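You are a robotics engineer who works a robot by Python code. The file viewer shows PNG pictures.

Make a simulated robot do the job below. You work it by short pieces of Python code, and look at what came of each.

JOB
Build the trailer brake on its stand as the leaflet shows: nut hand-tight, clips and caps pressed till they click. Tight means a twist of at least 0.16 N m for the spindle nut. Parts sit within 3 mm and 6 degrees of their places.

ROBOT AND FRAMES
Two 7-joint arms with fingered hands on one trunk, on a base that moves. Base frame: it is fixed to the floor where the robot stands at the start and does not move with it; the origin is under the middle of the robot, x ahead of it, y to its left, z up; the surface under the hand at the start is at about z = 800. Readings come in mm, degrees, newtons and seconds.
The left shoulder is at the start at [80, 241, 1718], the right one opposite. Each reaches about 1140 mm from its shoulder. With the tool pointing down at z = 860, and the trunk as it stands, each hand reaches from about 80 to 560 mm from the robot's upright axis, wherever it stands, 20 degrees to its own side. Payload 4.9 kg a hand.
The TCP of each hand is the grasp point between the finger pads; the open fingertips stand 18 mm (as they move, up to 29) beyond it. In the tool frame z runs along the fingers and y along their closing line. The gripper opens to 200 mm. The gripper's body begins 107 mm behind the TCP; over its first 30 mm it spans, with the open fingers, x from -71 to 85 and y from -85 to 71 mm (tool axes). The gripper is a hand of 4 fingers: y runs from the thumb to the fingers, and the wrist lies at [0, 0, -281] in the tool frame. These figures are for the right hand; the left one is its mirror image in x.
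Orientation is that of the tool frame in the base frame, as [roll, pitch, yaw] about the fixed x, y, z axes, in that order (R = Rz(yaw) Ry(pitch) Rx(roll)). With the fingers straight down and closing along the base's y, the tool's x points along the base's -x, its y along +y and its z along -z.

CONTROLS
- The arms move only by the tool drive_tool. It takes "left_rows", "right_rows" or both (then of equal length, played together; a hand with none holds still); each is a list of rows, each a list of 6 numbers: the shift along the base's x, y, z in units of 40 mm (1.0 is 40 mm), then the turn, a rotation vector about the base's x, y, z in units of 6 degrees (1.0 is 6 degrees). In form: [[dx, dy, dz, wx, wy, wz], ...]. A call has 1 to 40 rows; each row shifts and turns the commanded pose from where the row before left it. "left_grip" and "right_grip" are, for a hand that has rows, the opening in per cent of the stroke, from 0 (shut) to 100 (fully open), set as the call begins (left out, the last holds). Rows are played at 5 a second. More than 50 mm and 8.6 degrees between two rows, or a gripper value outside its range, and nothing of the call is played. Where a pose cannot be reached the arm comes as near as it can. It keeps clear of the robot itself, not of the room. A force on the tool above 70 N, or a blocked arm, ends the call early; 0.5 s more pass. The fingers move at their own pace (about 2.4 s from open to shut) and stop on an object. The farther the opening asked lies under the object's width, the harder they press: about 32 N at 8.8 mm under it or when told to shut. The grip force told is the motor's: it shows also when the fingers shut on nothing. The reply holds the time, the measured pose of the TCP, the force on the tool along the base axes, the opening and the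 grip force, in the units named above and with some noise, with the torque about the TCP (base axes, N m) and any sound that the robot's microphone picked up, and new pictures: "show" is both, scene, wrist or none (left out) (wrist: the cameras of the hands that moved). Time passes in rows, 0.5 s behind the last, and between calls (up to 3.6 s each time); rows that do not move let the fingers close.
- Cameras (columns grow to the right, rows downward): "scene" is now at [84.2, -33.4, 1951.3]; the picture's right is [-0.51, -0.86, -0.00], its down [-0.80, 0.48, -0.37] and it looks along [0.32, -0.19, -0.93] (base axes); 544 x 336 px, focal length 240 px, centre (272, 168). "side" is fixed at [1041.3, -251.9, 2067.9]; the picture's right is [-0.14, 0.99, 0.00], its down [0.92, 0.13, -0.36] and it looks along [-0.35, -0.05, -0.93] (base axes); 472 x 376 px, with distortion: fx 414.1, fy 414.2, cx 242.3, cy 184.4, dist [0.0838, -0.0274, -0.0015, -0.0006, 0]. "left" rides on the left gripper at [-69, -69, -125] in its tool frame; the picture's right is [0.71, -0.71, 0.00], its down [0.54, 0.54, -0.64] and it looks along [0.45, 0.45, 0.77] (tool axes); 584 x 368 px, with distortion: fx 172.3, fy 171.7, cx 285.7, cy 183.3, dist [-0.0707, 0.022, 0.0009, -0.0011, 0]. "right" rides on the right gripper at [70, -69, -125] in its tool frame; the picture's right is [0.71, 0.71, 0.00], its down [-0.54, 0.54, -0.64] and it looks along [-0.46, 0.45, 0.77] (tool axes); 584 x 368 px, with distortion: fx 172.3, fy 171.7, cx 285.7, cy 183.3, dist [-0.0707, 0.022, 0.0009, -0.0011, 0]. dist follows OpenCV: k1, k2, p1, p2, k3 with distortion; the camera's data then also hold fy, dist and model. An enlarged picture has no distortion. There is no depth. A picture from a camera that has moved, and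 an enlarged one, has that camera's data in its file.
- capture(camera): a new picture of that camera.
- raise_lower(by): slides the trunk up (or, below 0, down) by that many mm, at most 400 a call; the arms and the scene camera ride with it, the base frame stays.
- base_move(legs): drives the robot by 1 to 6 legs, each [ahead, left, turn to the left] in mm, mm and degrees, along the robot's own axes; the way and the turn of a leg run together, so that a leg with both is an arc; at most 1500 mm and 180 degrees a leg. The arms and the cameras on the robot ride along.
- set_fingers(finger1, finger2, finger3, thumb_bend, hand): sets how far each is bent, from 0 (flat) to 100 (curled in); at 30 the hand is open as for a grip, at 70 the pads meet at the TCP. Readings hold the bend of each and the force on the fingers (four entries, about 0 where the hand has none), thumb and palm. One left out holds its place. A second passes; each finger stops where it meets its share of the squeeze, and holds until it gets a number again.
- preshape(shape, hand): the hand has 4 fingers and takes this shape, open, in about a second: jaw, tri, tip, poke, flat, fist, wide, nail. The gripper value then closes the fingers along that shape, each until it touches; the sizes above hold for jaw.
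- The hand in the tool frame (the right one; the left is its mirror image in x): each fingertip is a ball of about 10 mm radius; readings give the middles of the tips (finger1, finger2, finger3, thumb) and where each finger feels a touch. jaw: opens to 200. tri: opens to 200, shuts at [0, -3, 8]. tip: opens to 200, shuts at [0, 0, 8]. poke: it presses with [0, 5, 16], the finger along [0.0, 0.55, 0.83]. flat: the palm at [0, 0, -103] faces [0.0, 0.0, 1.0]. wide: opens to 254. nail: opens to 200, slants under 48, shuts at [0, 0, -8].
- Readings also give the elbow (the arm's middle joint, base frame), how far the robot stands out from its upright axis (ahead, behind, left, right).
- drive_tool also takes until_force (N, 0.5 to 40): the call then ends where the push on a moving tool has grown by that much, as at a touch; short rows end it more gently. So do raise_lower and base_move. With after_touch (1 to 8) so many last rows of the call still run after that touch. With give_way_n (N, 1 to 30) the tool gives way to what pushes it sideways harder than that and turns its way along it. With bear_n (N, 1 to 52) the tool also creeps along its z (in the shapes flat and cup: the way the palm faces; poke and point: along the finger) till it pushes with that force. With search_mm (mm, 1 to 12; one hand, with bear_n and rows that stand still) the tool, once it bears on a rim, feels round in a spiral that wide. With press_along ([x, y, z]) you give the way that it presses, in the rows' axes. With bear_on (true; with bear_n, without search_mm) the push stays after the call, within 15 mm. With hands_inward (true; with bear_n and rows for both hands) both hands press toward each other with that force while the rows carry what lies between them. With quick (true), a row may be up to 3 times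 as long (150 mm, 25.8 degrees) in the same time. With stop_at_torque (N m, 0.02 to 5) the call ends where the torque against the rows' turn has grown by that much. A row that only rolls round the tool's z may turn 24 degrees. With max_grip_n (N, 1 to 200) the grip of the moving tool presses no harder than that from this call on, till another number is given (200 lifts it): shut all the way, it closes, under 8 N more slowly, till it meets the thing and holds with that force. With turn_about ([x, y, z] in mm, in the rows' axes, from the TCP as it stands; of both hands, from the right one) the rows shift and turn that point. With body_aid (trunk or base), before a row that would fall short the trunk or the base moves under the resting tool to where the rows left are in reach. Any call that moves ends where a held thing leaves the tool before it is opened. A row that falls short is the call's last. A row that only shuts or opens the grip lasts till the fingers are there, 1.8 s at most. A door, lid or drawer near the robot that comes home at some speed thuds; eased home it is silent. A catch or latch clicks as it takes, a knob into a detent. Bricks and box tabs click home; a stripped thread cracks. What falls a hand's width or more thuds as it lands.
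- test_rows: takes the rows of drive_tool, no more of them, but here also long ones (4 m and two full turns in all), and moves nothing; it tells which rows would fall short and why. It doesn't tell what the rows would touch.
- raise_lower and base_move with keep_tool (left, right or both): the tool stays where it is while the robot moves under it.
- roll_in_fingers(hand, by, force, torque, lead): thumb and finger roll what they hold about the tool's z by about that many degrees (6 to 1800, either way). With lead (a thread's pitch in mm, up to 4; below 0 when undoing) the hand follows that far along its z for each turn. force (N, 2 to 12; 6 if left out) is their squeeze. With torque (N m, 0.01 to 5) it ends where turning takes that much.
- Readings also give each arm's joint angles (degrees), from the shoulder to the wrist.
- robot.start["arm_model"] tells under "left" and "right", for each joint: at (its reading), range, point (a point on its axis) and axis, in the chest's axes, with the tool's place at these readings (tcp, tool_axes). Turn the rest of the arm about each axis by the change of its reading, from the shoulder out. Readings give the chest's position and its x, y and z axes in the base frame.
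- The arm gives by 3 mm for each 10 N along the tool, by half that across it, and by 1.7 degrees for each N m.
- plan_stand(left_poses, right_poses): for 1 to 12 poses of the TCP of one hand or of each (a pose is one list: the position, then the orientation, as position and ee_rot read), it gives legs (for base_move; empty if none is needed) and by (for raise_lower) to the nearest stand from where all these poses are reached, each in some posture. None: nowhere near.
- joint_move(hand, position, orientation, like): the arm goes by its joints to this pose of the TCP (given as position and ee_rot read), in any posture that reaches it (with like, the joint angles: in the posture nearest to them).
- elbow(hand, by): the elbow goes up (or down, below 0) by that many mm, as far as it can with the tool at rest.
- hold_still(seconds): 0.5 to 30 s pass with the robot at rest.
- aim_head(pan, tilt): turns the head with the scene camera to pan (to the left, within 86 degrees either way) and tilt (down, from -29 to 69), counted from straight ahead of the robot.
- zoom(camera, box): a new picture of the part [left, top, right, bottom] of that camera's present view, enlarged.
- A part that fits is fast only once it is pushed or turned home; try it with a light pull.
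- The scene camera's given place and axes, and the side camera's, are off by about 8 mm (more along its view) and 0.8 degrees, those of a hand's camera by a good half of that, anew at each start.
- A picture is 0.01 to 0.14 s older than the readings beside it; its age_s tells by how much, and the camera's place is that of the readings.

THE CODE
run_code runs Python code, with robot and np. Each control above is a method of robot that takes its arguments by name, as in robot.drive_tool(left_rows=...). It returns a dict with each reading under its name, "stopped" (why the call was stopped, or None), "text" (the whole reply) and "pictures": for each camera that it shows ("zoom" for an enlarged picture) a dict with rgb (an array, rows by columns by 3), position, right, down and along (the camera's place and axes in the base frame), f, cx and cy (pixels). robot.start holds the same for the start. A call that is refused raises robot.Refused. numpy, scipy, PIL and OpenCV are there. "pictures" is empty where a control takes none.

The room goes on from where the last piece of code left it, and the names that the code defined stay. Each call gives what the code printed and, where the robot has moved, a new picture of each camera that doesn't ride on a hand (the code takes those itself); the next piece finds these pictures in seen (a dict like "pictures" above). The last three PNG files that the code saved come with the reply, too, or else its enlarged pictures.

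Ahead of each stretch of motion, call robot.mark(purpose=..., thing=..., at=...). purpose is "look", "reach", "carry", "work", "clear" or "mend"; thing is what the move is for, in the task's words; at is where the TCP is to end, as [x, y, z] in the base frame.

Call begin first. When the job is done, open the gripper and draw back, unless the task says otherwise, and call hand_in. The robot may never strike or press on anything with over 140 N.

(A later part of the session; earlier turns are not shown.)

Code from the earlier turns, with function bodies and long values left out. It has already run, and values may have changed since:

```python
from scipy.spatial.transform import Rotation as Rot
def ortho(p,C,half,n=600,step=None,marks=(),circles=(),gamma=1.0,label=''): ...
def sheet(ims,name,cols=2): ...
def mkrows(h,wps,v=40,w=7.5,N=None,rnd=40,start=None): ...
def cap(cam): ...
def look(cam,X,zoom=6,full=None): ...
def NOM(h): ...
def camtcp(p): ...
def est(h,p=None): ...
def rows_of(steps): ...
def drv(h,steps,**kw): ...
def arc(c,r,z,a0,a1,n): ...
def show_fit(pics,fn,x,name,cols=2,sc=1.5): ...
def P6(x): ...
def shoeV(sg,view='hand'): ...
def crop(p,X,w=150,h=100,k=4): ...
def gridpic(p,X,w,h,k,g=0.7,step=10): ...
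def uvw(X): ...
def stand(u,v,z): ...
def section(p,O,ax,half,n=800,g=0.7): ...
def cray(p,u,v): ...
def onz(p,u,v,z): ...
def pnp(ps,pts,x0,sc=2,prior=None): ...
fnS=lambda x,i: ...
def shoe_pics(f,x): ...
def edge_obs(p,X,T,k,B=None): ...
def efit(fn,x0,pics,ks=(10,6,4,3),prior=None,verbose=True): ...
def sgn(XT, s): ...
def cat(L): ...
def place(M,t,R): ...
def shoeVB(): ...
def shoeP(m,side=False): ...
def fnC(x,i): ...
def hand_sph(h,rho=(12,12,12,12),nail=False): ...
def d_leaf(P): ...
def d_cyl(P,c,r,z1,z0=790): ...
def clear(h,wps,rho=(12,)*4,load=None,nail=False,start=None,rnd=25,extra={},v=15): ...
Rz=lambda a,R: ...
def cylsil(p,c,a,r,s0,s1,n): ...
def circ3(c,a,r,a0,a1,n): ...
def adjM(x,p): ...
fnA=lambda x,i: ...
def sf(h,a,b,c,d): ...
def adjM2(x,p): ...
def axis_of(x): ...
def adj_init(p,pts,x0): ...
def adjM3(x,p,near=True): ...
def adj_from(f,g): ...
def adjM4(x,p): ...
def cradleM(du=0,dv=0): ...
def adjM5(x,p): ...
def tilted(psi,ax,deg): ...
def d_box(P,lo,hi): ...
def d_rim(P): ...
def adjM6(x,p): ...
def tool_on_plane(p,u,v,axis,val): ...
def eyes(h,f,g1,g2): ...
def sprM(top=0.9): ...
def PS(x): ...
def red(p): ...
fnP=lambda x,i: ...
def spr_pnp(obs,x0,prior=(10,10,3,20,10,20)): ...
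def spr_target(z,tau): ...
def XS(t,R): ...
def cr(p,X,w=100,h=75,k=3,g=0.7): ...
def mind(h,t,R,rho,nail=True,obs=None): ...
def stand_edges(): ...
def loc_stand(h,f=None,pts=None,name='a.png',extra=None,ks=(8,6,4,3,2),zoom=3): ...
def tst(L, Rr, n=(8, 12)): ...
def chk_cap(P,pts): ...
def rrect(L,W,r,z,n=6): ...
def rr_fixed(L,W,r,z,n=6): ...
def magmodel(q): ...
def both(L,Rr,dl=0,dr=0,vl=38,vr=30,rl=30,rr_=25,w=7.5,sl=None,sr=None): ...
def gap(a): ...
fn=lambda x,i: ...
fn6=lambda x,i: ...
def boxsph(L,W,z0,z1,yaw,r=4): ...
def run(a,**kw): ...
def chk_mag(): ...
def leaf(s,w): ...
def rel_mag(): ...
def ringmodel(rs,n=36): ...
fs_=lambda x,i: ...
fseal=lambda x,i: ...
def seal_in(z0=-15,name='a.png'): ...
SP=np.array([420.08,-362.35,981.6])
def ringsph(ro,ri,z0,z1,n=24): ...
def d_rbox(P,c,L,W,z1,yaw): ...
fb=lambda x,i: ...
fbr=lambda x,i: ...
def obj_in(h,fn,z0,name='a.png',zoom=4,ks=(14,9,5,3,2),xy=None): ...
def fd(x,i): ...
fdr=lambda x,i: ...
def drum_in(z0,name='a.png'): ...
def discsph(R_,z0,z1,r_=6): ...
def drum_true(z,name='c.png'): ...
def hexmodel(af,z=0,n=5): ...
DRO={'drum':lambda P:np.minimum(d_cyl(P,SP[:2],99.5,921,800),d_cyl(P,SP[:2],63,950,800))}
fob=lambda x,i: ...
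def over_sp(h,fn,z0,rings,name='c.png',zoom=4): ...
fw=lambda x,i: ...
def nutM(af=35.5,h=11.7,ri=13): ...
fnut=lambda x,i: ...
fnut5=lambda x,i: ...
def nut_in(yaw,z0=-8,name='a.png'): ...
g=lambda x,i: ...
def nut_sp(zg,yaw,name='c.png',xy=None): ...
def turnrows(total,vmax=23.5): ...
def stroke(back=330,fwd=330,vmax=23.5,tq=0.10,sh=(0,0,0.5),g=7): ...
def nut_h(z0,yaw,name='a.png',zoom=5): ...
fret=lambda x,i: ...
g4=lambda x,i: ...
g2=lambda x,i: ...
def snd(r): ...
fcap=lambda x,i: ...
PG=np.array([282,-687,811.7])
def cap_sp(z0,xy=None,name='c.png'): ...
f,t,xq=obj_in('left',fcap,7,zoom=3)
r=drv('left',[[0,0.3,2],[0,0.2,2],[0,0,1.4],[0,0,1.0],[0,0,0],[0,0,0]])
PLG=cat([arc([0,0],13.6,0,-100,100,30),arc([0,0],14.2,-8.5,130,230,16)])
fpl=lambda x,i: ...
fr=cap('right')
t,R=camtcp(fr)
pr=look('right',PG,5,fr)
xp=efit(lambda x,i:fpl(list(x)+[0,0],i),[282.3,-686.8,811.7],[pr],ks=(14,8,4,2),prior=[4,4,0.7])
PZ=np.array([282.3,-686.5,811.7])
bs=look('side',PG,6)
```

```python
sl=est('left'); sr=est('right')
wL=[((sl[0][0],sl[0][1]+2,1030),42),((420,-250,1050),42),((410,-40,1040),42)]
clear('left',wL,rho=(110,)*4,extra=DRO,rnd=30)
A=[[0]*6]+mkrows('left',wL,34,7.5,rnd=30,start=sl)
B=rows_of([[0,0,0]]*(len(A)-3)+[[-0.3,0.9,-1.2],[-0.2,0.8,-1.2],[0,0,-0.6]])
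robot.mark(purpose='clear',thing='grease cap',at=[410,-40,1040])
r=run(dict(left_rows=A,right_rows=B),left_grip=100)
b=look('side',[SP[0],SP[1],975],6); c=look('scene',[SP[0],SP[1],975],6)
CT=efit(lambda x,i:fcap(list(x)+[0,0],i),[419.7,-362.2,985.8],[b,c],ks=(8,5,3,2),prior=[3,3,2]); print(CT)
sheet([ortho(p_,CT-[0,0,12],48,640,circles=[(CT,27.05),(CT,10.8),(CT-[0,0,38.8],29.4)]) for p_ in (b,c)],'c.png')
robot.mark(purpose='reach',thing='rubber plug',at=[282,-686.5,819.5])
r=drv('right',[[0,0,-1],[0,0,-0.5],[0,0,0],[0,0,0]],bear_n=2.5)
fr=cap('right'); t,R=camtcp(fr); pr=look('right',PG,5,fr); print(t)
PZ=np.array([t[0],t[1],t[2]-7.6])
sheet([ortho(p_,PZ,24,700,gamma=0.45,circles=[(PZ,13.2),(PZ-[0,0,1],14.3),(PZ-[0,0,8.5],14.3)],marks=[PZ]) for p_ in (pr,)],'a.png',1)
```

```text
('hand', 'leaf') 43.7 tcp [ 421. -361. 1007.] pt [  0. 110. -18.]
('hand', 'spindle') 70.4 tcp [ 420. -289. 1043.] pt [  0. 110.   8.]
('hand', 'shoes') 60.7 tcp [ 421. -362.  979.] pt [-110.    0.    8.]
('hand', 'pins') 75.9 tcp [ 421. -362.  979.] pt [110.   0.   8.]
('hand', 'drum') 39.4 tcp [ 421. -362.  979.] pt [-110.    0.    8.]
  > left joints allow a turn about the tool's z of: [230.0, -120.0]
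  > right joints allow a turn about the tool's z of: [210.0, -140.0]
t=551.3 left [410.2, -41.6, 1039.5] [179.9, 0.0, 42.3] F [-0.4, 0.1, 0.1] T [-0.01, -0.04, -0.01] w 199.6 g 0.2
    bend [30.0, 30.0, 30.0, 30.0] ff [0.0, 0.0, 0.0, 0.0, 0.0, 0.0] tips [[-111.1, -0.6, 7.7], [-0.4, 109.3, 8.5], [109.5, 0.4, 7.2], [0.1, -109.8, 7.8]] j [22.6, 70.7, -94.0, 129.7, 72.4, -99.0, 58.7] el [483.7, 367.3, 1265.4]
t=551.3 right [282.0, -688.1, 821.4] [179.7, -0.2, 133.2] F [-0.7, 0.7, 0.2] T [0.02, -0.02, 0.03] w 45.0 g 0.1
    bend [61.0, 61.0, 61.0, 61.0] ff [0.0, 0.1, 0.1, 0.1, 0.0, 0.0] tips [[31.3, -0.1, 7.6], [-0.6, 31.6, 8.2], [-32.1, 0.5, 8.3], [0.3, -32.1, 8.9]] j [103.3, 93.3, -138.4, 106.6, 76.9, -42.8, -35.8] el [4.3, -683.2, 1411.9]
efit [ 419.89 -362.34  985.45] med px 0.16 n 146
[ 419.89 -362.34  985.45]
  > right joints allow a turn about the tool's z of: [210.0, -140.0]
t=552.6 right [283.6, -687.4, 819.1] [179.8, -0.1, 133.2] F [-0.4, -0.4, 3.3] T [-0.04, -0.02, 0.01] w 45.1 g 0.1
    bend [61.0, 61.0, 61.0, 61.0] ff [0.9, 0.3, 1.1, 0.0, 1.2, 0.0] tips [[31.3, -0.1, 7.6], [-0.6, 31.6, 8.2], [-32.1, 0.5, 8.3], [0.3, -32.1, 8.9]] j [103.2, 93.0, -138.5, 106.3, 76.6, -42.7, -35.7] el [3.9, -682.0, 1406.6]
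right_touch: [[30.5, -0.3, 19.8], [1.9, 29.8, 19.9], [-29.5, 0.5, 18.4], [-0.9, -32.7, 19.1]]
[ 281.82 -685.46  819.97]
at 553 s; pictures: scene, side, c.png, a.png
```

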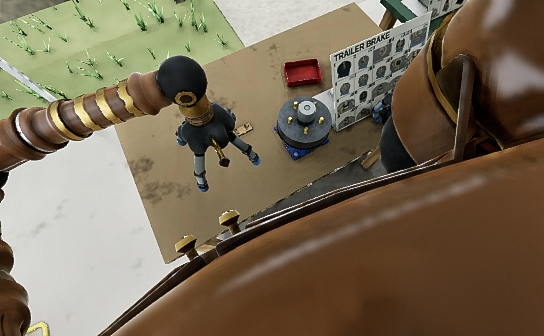

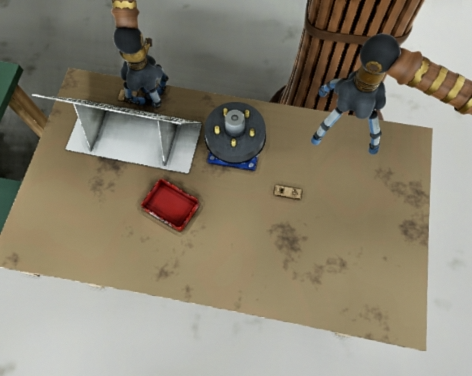

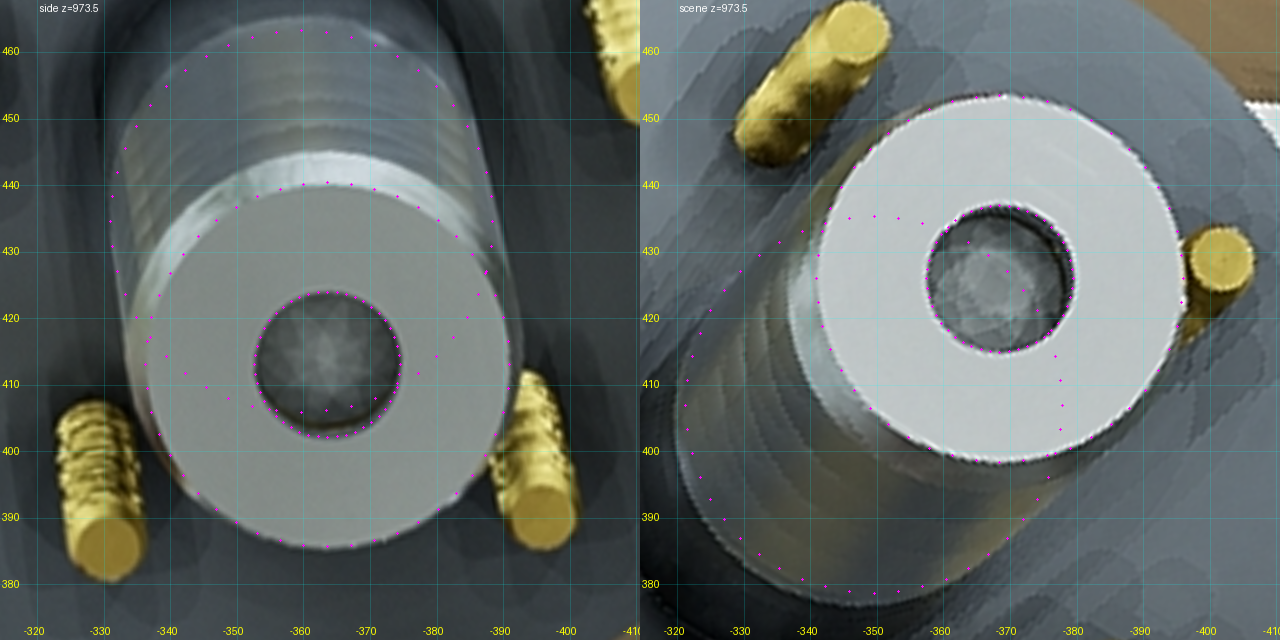

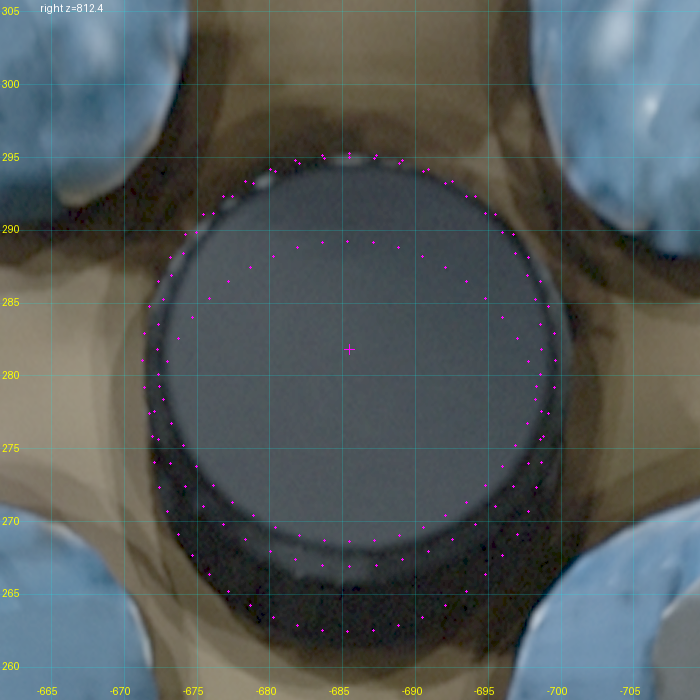

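```python
r=drv('right',[[0,0,0]]*5,right_grip=0,max_grip_n=6,bear_n=2.5)
def plug_view(name='a.png',dz=-7.6):
    fr=cap('right'); t,R=camtcp(fr); PZ=np.array([t[0],t[1],t[2]+dz]); pr=look('right',PZ,5,fr); print(t)
    sheet([ortho(pr,PZ,24,700,gamma=0.45,circles=[(PZ,13.3),(PZ-[0,0,1.3],14.7),(PZ-[0,0,9],14.7)],marks=[PZ])],name,1); return t,pr
t,pr=plug_view('b.png')
tc=[x for x in r['right_touch']] if 'right_touch' in r else None
robot.mark(purpose='carry',thing='rubber plug',at=[420,-362.3,1012])
r=drv('right',[[0,0,3],[0,0,5],[0,0,6],[0,0,4]])
t,pr=plug_view('a.png')
```

```text
> right joints allow a turn about the tool's z of: [210.0, -140.0]
t=554.1 right [283.3, -687.5, 818.9] [179.7, -0.2, 133.2] F [-0.3, 0.0, -0.6] T [0.01, 0.01, 0.02] w 28.3 g 6.0
    bend [65.0, 65.0, 65.0, 64.0] ff [5.2, 4.9, 4.6, 0.0, 4.9, 0.1] tips [[21.9, 0.0, 7.4], [-0.3, 21.7, 6.8], [-22.4, -0.1, 6.8], [0.7, -22.7, 6.9]] j [103.3, 93.0, -138.5, 106.2, 76.8, -42.7, -35.9] el [1.7, -682.9, 1410.2]
right_touch: [[15.0, -0.1, 8.8], [-1.7, 15.5, 8.4], [-15.5, -0.7, 7.9], [0.5, -14.5, 8.6]]
[ 282.3  -687.98  819.02]
  > right joints allow a turn about the tool's z of: [210.0, -140.0]
t=555.5 right [282.1, -688.0, 837.3] [179.7, -0.2, 133.2] F [-0.7, 0.3, -0.2] T [0.0, 0.02, 0.03] w 27.8 g 5.9
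    bend [65.0, 65.0, 65.0, 64.0] ff [4.6, 5.0, 4.5, 0.0, 4.5, 0.0] tips [[21.9, 0.0, 7.4], [-0.3, 21.7, 6.8], [-22.4, -0.1, 6.8], [0.1, -22.7, 7.5]] j [103.9, 94.7, -137.5, 107.9, 77.8, -43.5, -36.1] el [-2.3, -684.4, 1423.4]
right_touch: [[15.5, 0.7, 9.3], [-0.8, 15.2, 7.8], [-14.9, -0.7, 8.6], [0.5, -14.1, 8.8]]
[ 281.33 -685.99  838.12]
at 555 s; pictures: scene, side, b.png, a.png
```

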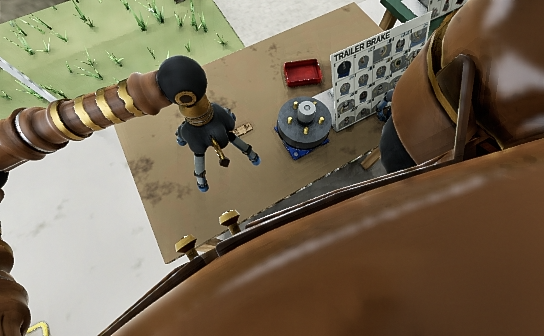

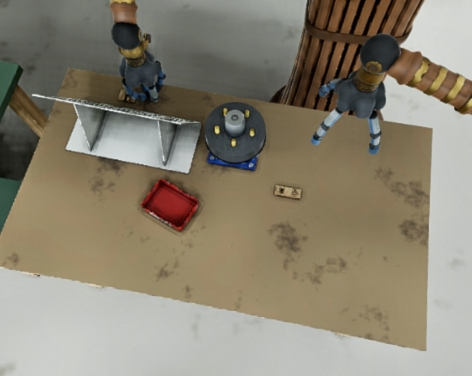

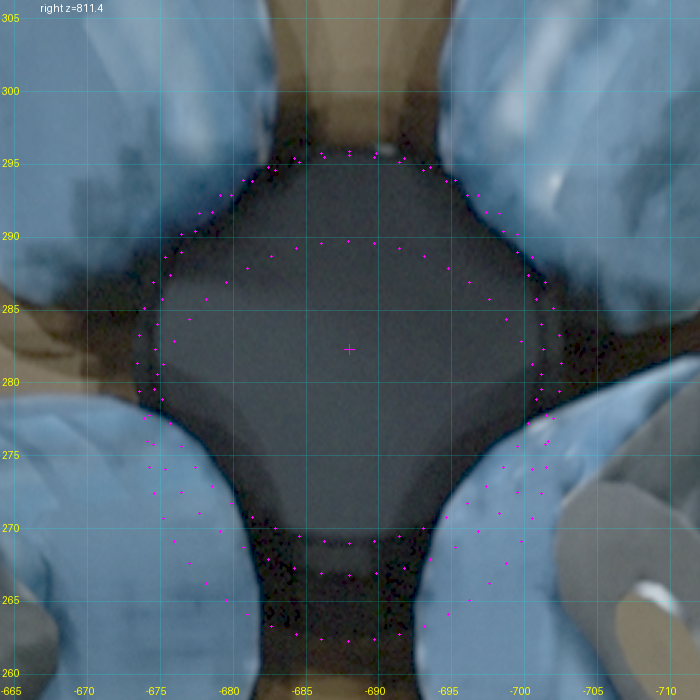

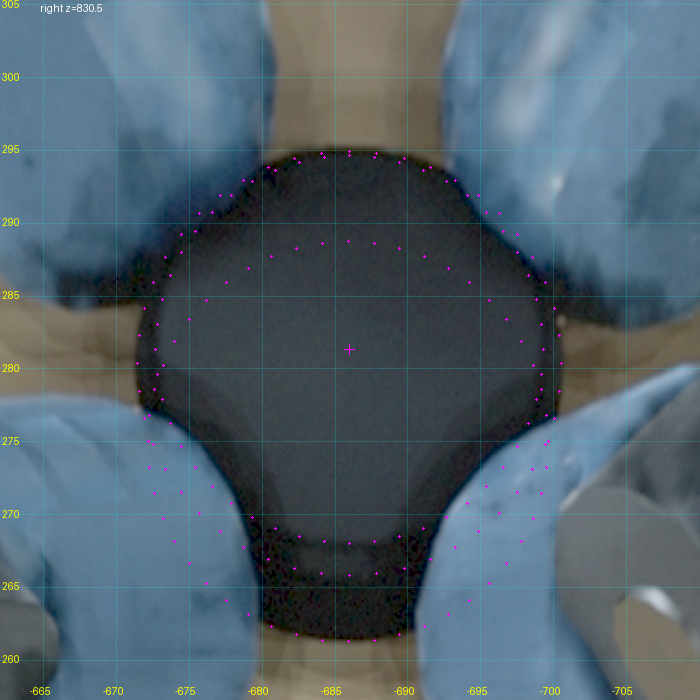

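```python
sr=est('right')
wR=[((284,-686,920),133),((310,-620,1000),133),((398,-420,1038),133),((CT[0],CT[1],1032),133),((CT[0],CT[1],1011),133)]
dcap=lambda P:d_cyl(P,CT[:2],30,985.5) if False else np.hypot(np.maximum(0,np.hypot(P[:,0]-CT[0],P[:,1]-CT[1])-30),np.maximum(0,P[:,2]-985.5))
clear('right',wR,rho=(22,)*4,extra={**DRO,'cap':dcap},rnd=25)
r=run(dict(right_rows=mkrows('right',wR,30,7.5,rnd=25,start=sr)))
def plug_sp(z0,name='c.png'):
    b=look('side',[CT[0],CT[1],z0],6); c=look('scene',[CT[0],CT[1],z0],6); fr=cap('right'); t,R=camtcp(fr); pr=look('right',[CT[0],CT[1],z0-5],4,fr)
    T=np.array([CT[0],CT[1],z0])
    sheet([ortho(p_,T,30,600,gamma=0.55,circles=[(T,13.3),(T-[0,0,1.3],14.7),(T-[0,0,8.6],14.7),(CT,10.8),(CT,27.05)]) for p_ in (b,c,pr)],name,3); print(t)
    return b,c,pr,t
b,c,pr,t=plug_sp(r['right_position'][2]-7.6)
```

```text
('hand', 'leaf') 50.4 tcp [ 282. -687.  838.] pt [ 0. 22.  8.]
('hand', 'spindle') 12.2 tcp [ 420. -362. 1011.] pt [-22.   0.   8.]
('hand', 'shoes') 106.6 tcp [ 420. -362. 1011.] pt [22.  0.  8.]
('hand', 'pins') 103.2 tcp [ 420. -362. 1011.] pt [-22.   0.   8.]
('hand', 'drum') 42.0 tcp [ 420. -362. 1011.] pt [22.  0.  8.]
('hand', 'cap') 6.5 tcp [ 420. -362. 1011.] pt [22.  0.  8.]
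  > right joints allow a turn about the tool's z of: [160.0, -190.0]
t=559.6 right [420.7, -362.5, 1010.4] [179.9, 0.0, 133.1] F [1.3, 0.1, 0.3] T [0.0, -0.01, 0.02] w 27.8 g 6.4
    bend [65.0, 65.0, 65.0, 64.0] ff [4.9, 4.7, 4.0, 0.0, 4.8, 0.0] tips [[21.9, 0.0, 7.4], [0.0, 22.2, 8.1], [-22.4, -0.1, 6.8], [-0.7, -21.7, 6.9]] j [75.8, 103.7, -119.7, 138.8, 76.2, -60.2, 19.9] el [221.9, -659.1, 1504.6]
right_touch: [[13.7, 1.1, 8.5], [-1.1, 14.6, 8.5], [-14.5, -0.4, 7.3], [1.5, -15.2, 8.1]]
[ 421.17 -360.66 1008.92]
at 560 s; pictures: scene, side, c.png
```

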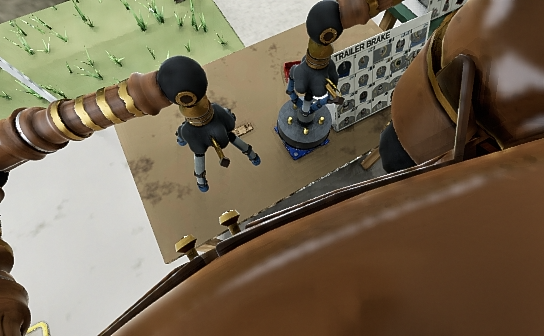

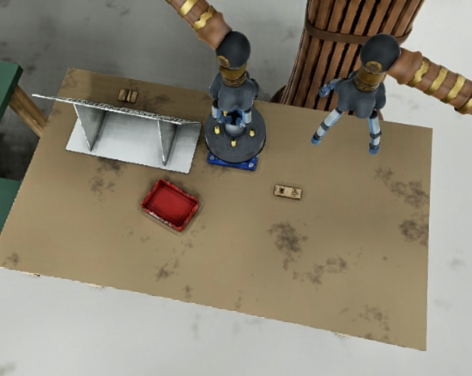

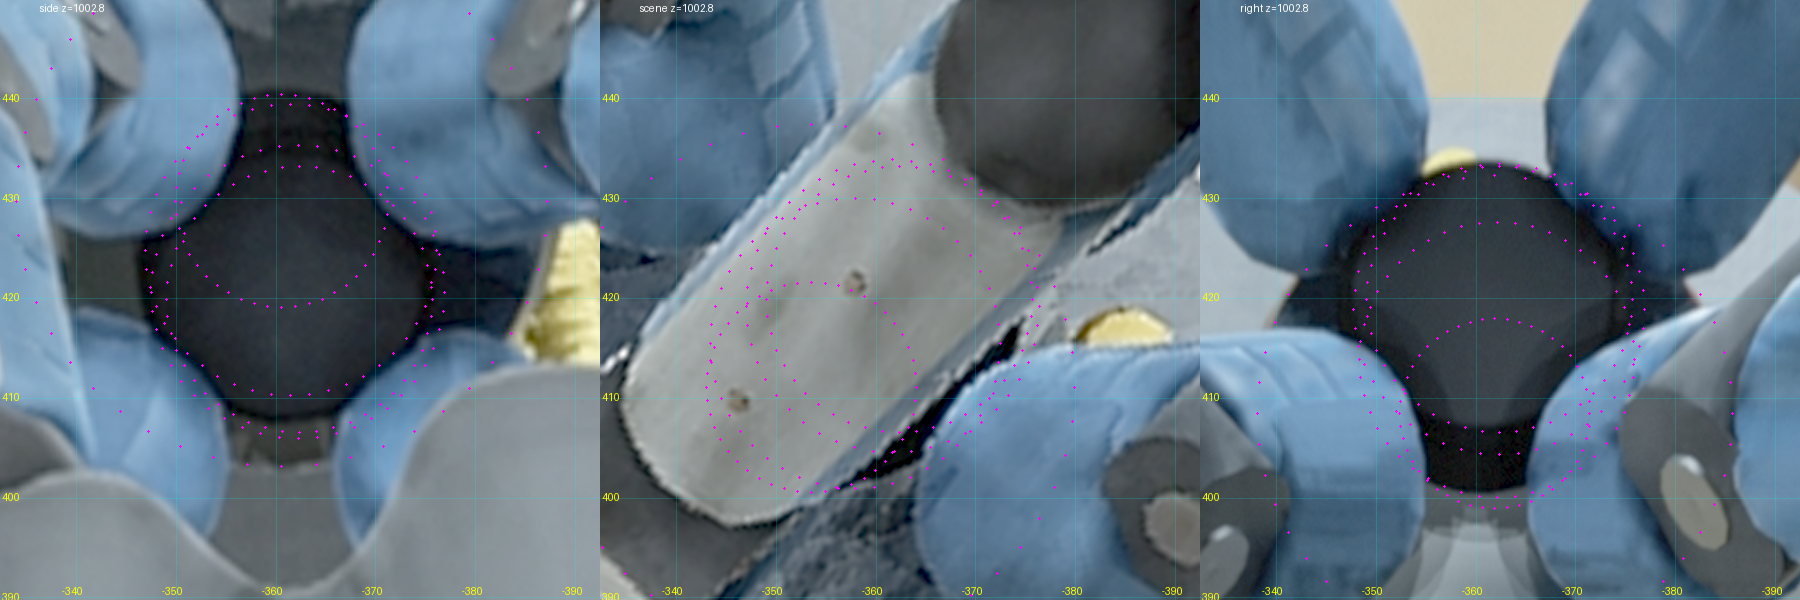

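```python
r=drv('right',[[-0.7,-0.9,-2.3],[-0.3,-0.45,-1.7]],until_force=3)
b,c,pr,t=plug_sp(998.0)
# relative check in the hand camera: cap rim against TCP
pw=look('right',CT,3,cap('right'))
gx=lambda x,i:place(cat([arc([0,0],27.05,0,a0,a1,8) for a0,a1 in ((-14,10),(165,195),(80,100),(258,282))]),np.array(x[:3]),Rot.identity())
xx=efit(gx,CT,[pw],ks=(10,6,3,2),prior=[3,3,2]); show_fit([pw],gx,xx,'a.png',cols=1,sc=2); print('cap - tcp',xx-t)
```

```text
> right joints allow a turn about the tool's z of: [160.0, -190.0]
t=561.3 right [419.9, -365.5, 1006.5] [179.9, 0.0, 133.2] F [0.1, -0.3, -0.4] T [0.01, 0.01, -0.02] w 28.4 g 5.9
    bend [66.0, 65.0, 65.0, 64.0] ff [5.4, 4.5, 4.2, 0.0, 5.5, 0.0] tips [[20.7, -0.6, 6.9], [-0.9, 22.1, 6.2], [-22.7, -0.6, 7.5], [-0.6, -21.9, 7.8]] j [76.2, 103.5, -120.2, 138.8, 75.5, -60.1, 19.7] el [221.0, -658.4, 1501.0]
right_touch: [[14.2, 0.0, 8.5], [-1.6, 14.6, 8.4], [-15.9, -1.0, 7.3], [1.3, -15.2, 8.9]]
[ 419.87 -364.01 1006.49]
efit [ 414.41 -364.72  990.3 ] med px 0.57 n 34
cap - tcp [ -5.46  -0.7  -16.19]
at 561 s; pictures: scene, side, c.png, a.png
```

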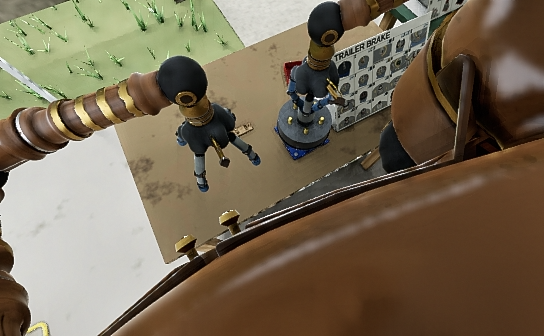

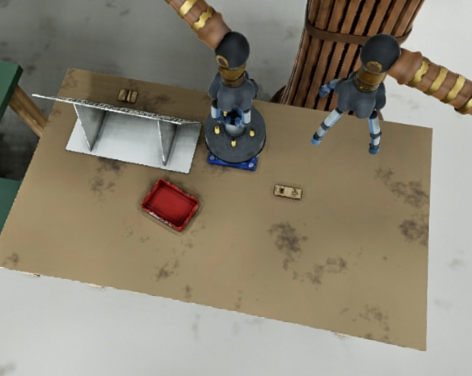

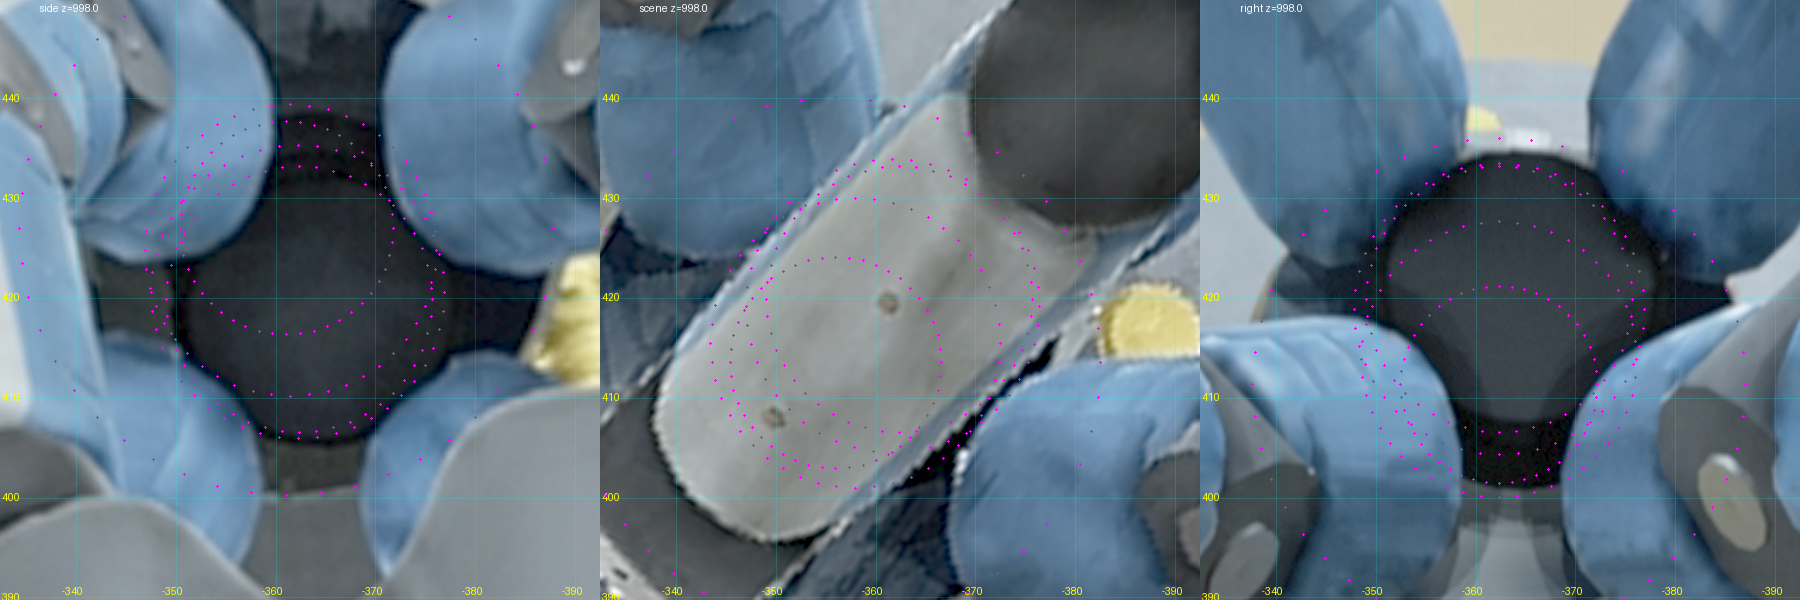

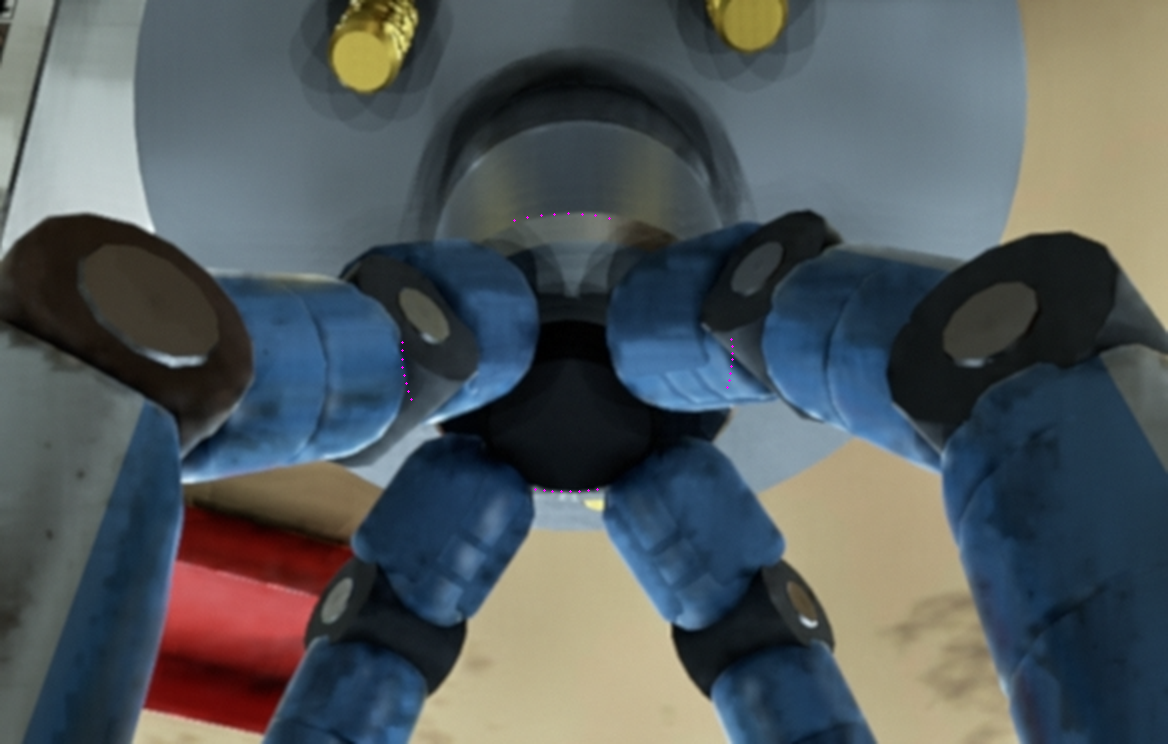

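```python
r=drv('right',[[0.2,1.3,-0.8],[0,0,0]],until_force=3)
def plug_fit(b,z0):
    g=lambda x,i:place(cat([sgn(arc([0,0],14.7,-8.6,-16,16,8),1),sgn(arc([0,0],14.7,-1.3,160,200,8),1),sgn(arc([0,0],14.7,-3,80,105,6),1),sgn(arc([0,0],14.7,-3,258,280,6),1)]),np.array([x[0],x[1],z0]),Rot.identity())
    return efit(g,CT[:2],[b],ks=(8,5,3,2),prior=[3,3])
b,c,pr,t=plug_sp(998.0)
sheet([ortho(b,[CT[0],CT[1],998.0],24,900,gamma=0.45,circles=[([CT[0],CT[1],998],13.3),([CT[0],CT[1],996.7],14.7),([CT[0],CT[1],989.4],14.7)])],'a.png',1)
```

```text
> right joints allow a turn about the tool's z of: [160.0, -190.0]
t=561.8 right [419.2, -363.3, 1005.8] [179.9, 0.0, 133.2] F [-0.3, 0.5, -0.1] T [0.01, 0.05, -0.03] w 28.1 g 5.6
    bend [66.0, 65.0, 65.0, 64.0] ff [5.3, 4.0, 3.7, 0.0, 4.7, 0.1] tips [[22.2, -0.6, 7.1], [0.5, 23.1, 7.9], [-23.4, -0.2, 7.4], [0.0, -22.2, 6.3]] j [76.1, 103.4, -120.2, 138.7, 75.5, -60.1, 19.7] el [223.4, -660.3, 1498.7]
right_touch: [[14.2, 1.1, 8.3], [-0.6, 14.9, 8.5], [-15.1, -1.2, 7.9], [0.7, -15.7, 8.6]]
[ 420.3  -362.89 1005.21]
at 562 s; pictures: scene, side, c.png, a.png
```

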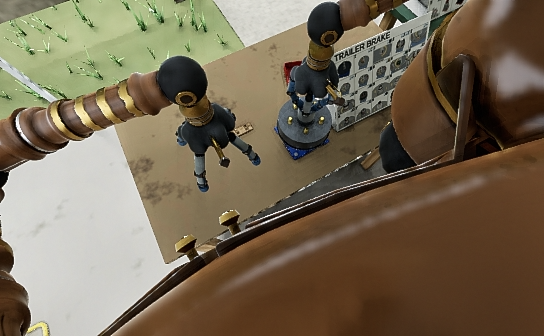

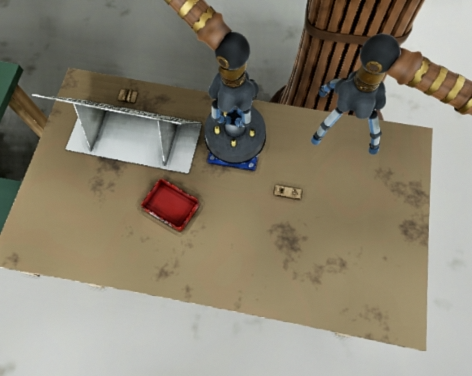

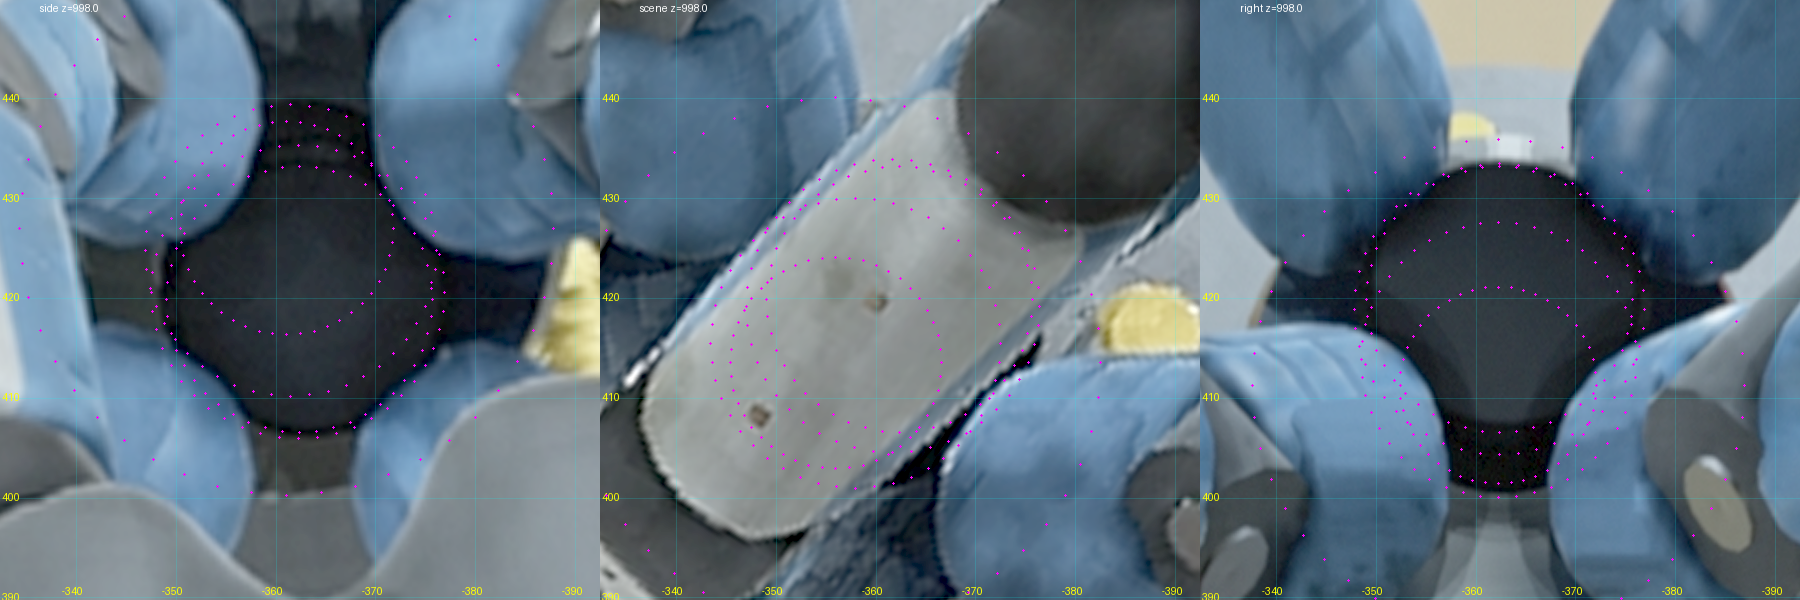

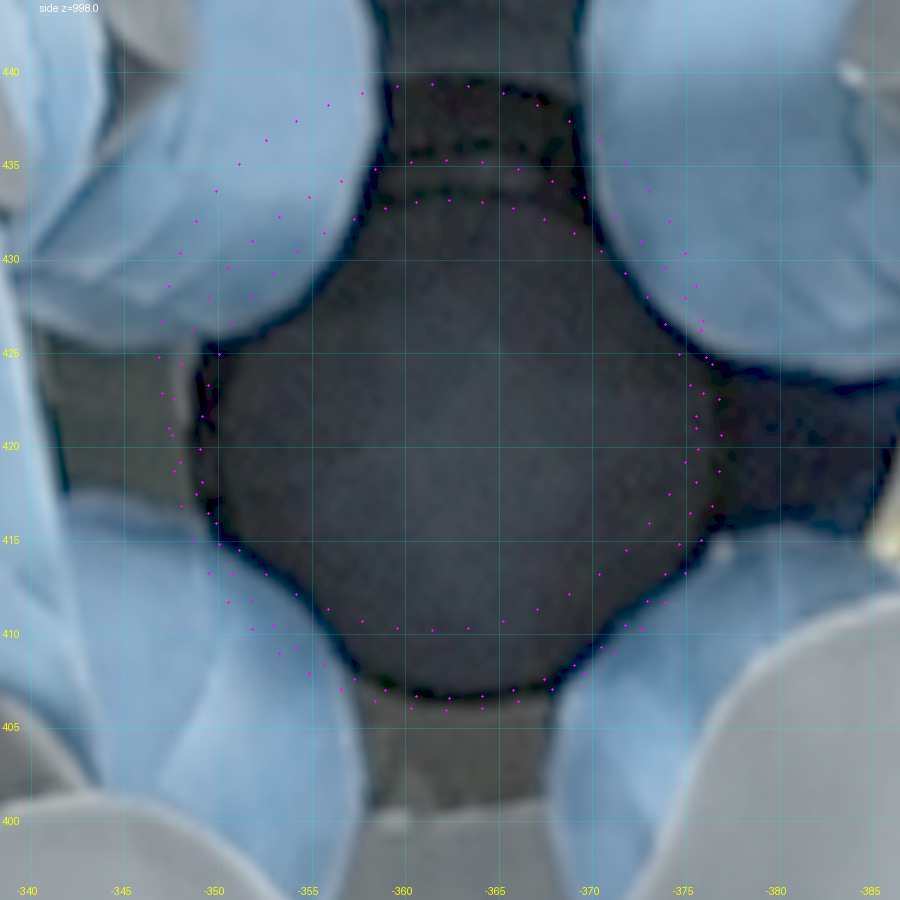

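```python
r=drv('right',[[-0.2,0.5,-0.4],[0,0,-0.8],[0,0,-0.8],[0,0,-0.8],[0,0,-0.8],[0,0,-0.8],[0,0,-0.8]],until_force=6); snd(r)
b,c,pr,t=plug_sp(996.0)
sheet([ortho(b,[CT[0],CT[1],996.0],24,900,gamma=0.45,circles=[([CT[0],CT[1],996],13.3),([CT[0],CT[1],994.7],14.7),([CT[0],CT[1],987.4],14.7)])],'a.png',1)
```

```text
STOPPED: stopped in row 5 (right hand): the force on the tool changed by as much as was asked; the commanded pose now lies on the row's line, as far along as the tool got
  > right joints allow a turn about the tool's z of: [160.0, -190.0]
  > stopped in row 5 (right hand): the force on the tool changed by as much as was asked; the commanded pose now lies on the row's line, as far along as the tool got
t=563.4 right [419.1, -362.8, 1005.7] [179.9, 0.0, 133.2] F [1.1, 0.6, 0.4] T [0.04, -0.02, 0.0] w 28.1 g 6.7
    bend [66.0, 65.0, 65.0, 64.0] ff [4.9, 4.9, 3.9, 0.0, 5.3, 0.0] tips [[22.2, -0.6, 7.1], [0.5, 23.1, 7.9], [-23.4, -0.2, 7.4], [0.0, -22.2, 6.3]] j [76.1, 103.3, -120.2, 138.8, 75.4, -60.2, 19.9] el [221.7, -660.0, 1500.1]
right_touch: [[14.0, 1.2, 7.7], [-0.5, 16.9, 9.4], [-16.0, -1.4, 8.1], [0.8, -15.6, 7.9]]
[]
[ 420.2  -362.49 1005.19]
at 563 s; pictures: scene, side, c.png, a.png
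```

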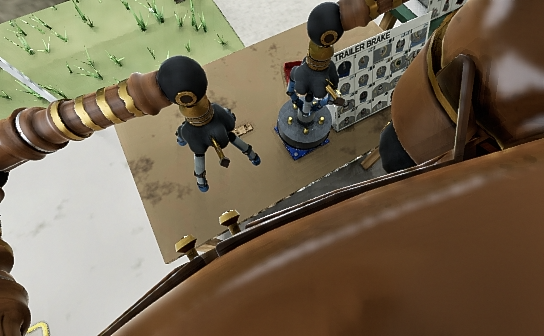

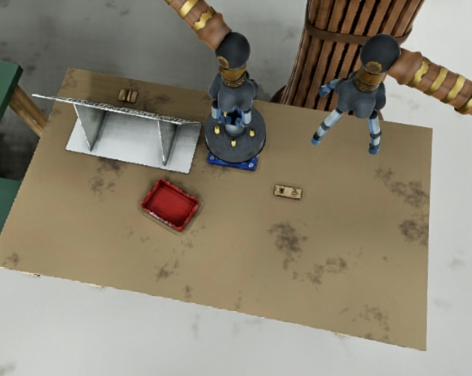

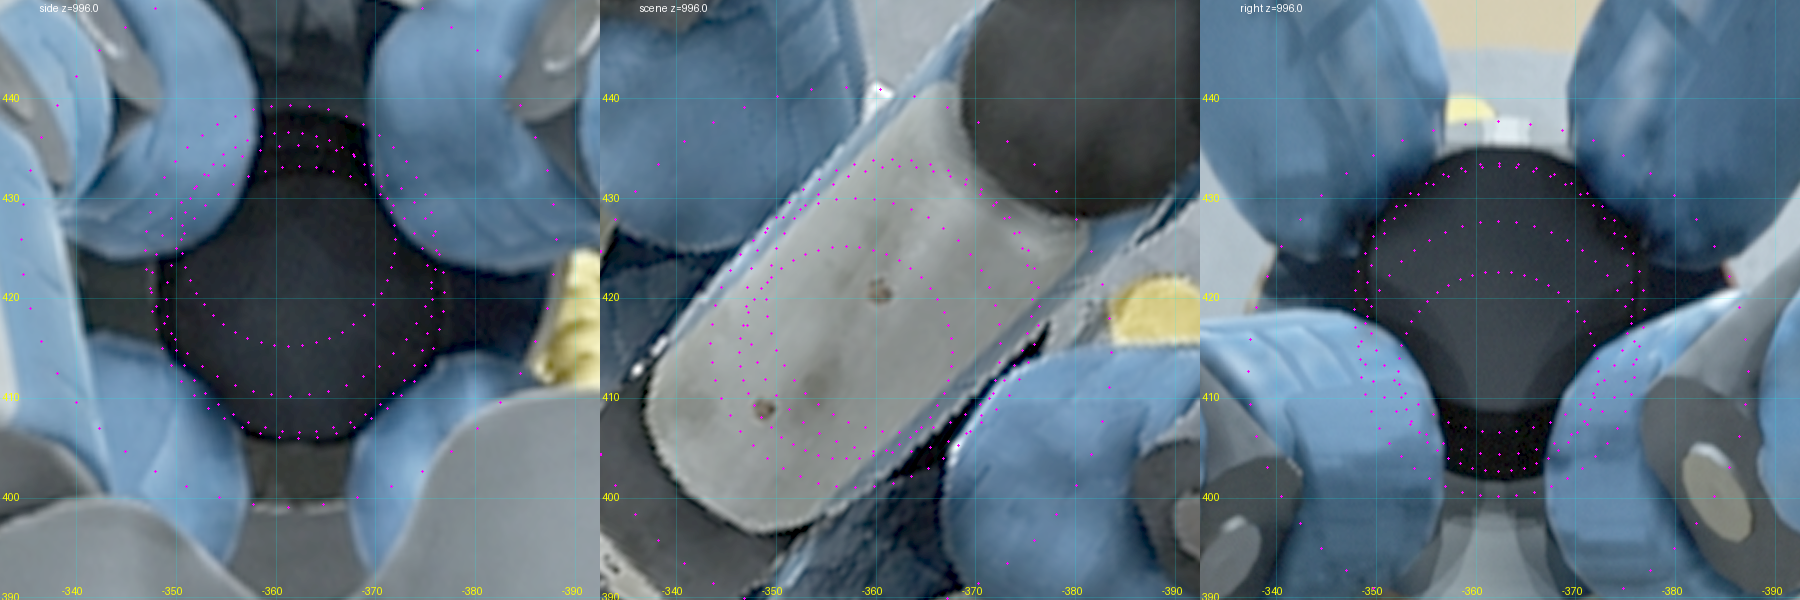

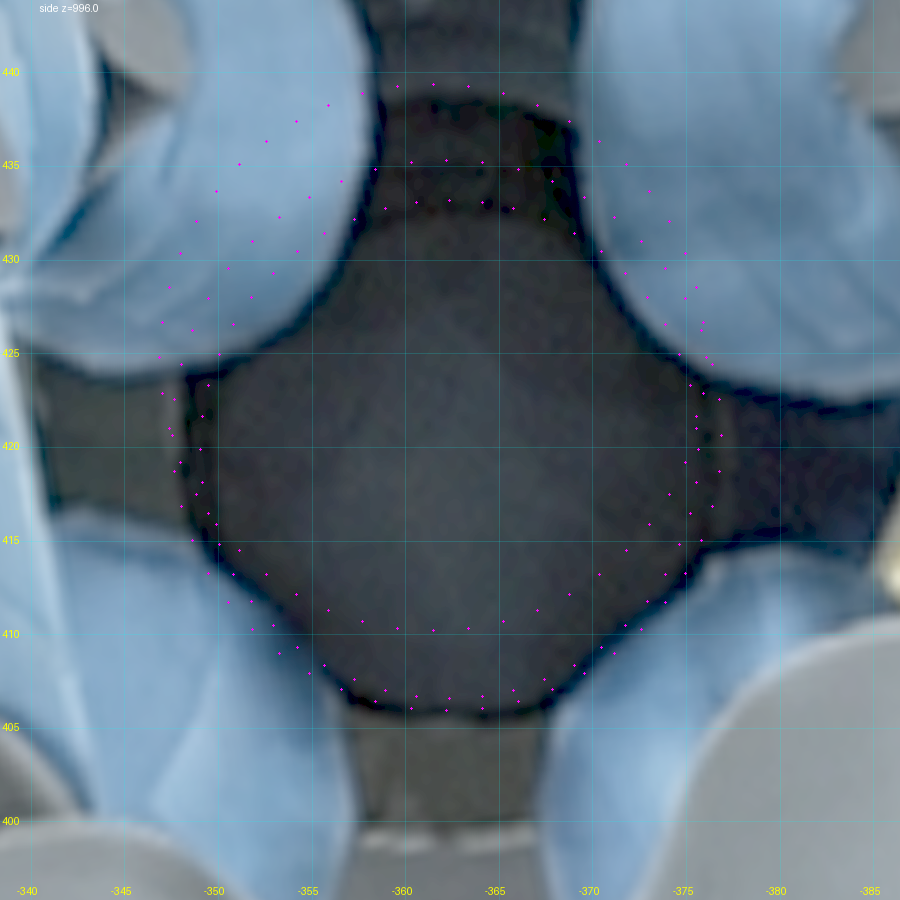

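```python
r=drv('right',[[0,0,0.3],[0,0,0]],right_grip=19,max_grip_n=200); snd(r)
b,c,pr,t=plug_sp(995.0)
sheet([ortho(b,[CT[0],CT[1],995.0],24,900,gamma=0.45,circles=[([CT[0],CT[1],995],13.3),([CT[0],CT[1],993.7],14.7),([CT[0],CT[1],986.4],14.7)])],'a.png',1)
```

```text
> right joints allow a turn about the tool's z of: [160.0, -190.0]
t=565.0 right [419.1, -362.9, 1005.7] [179.9, 0.0, 133.2] F [0.2, 0.1, 0.2] T [0.02, -0.01, 0.02] w 38.4 g 0.0
    bend [63.0, 63.0, 63.0, 62.0] ff [0.0, 0.0, 0.1, 0.0, 0.0, 0.0] tips [[26.9, -0.5, 8.3], [-1.2, 27.6, 7.9], [-27.8, 0.2, 8.2], [0.0, -27.6, 8.6]] j [76.0, 103.3, -120.2, 138.7, 75.4, -60.2, 19.9] el [221.7, -660.0, 1500.1]
[]
[ 420.25 -362.51 1005.14]
at 565 s; pictures: scene, side, c.png, a.png
```

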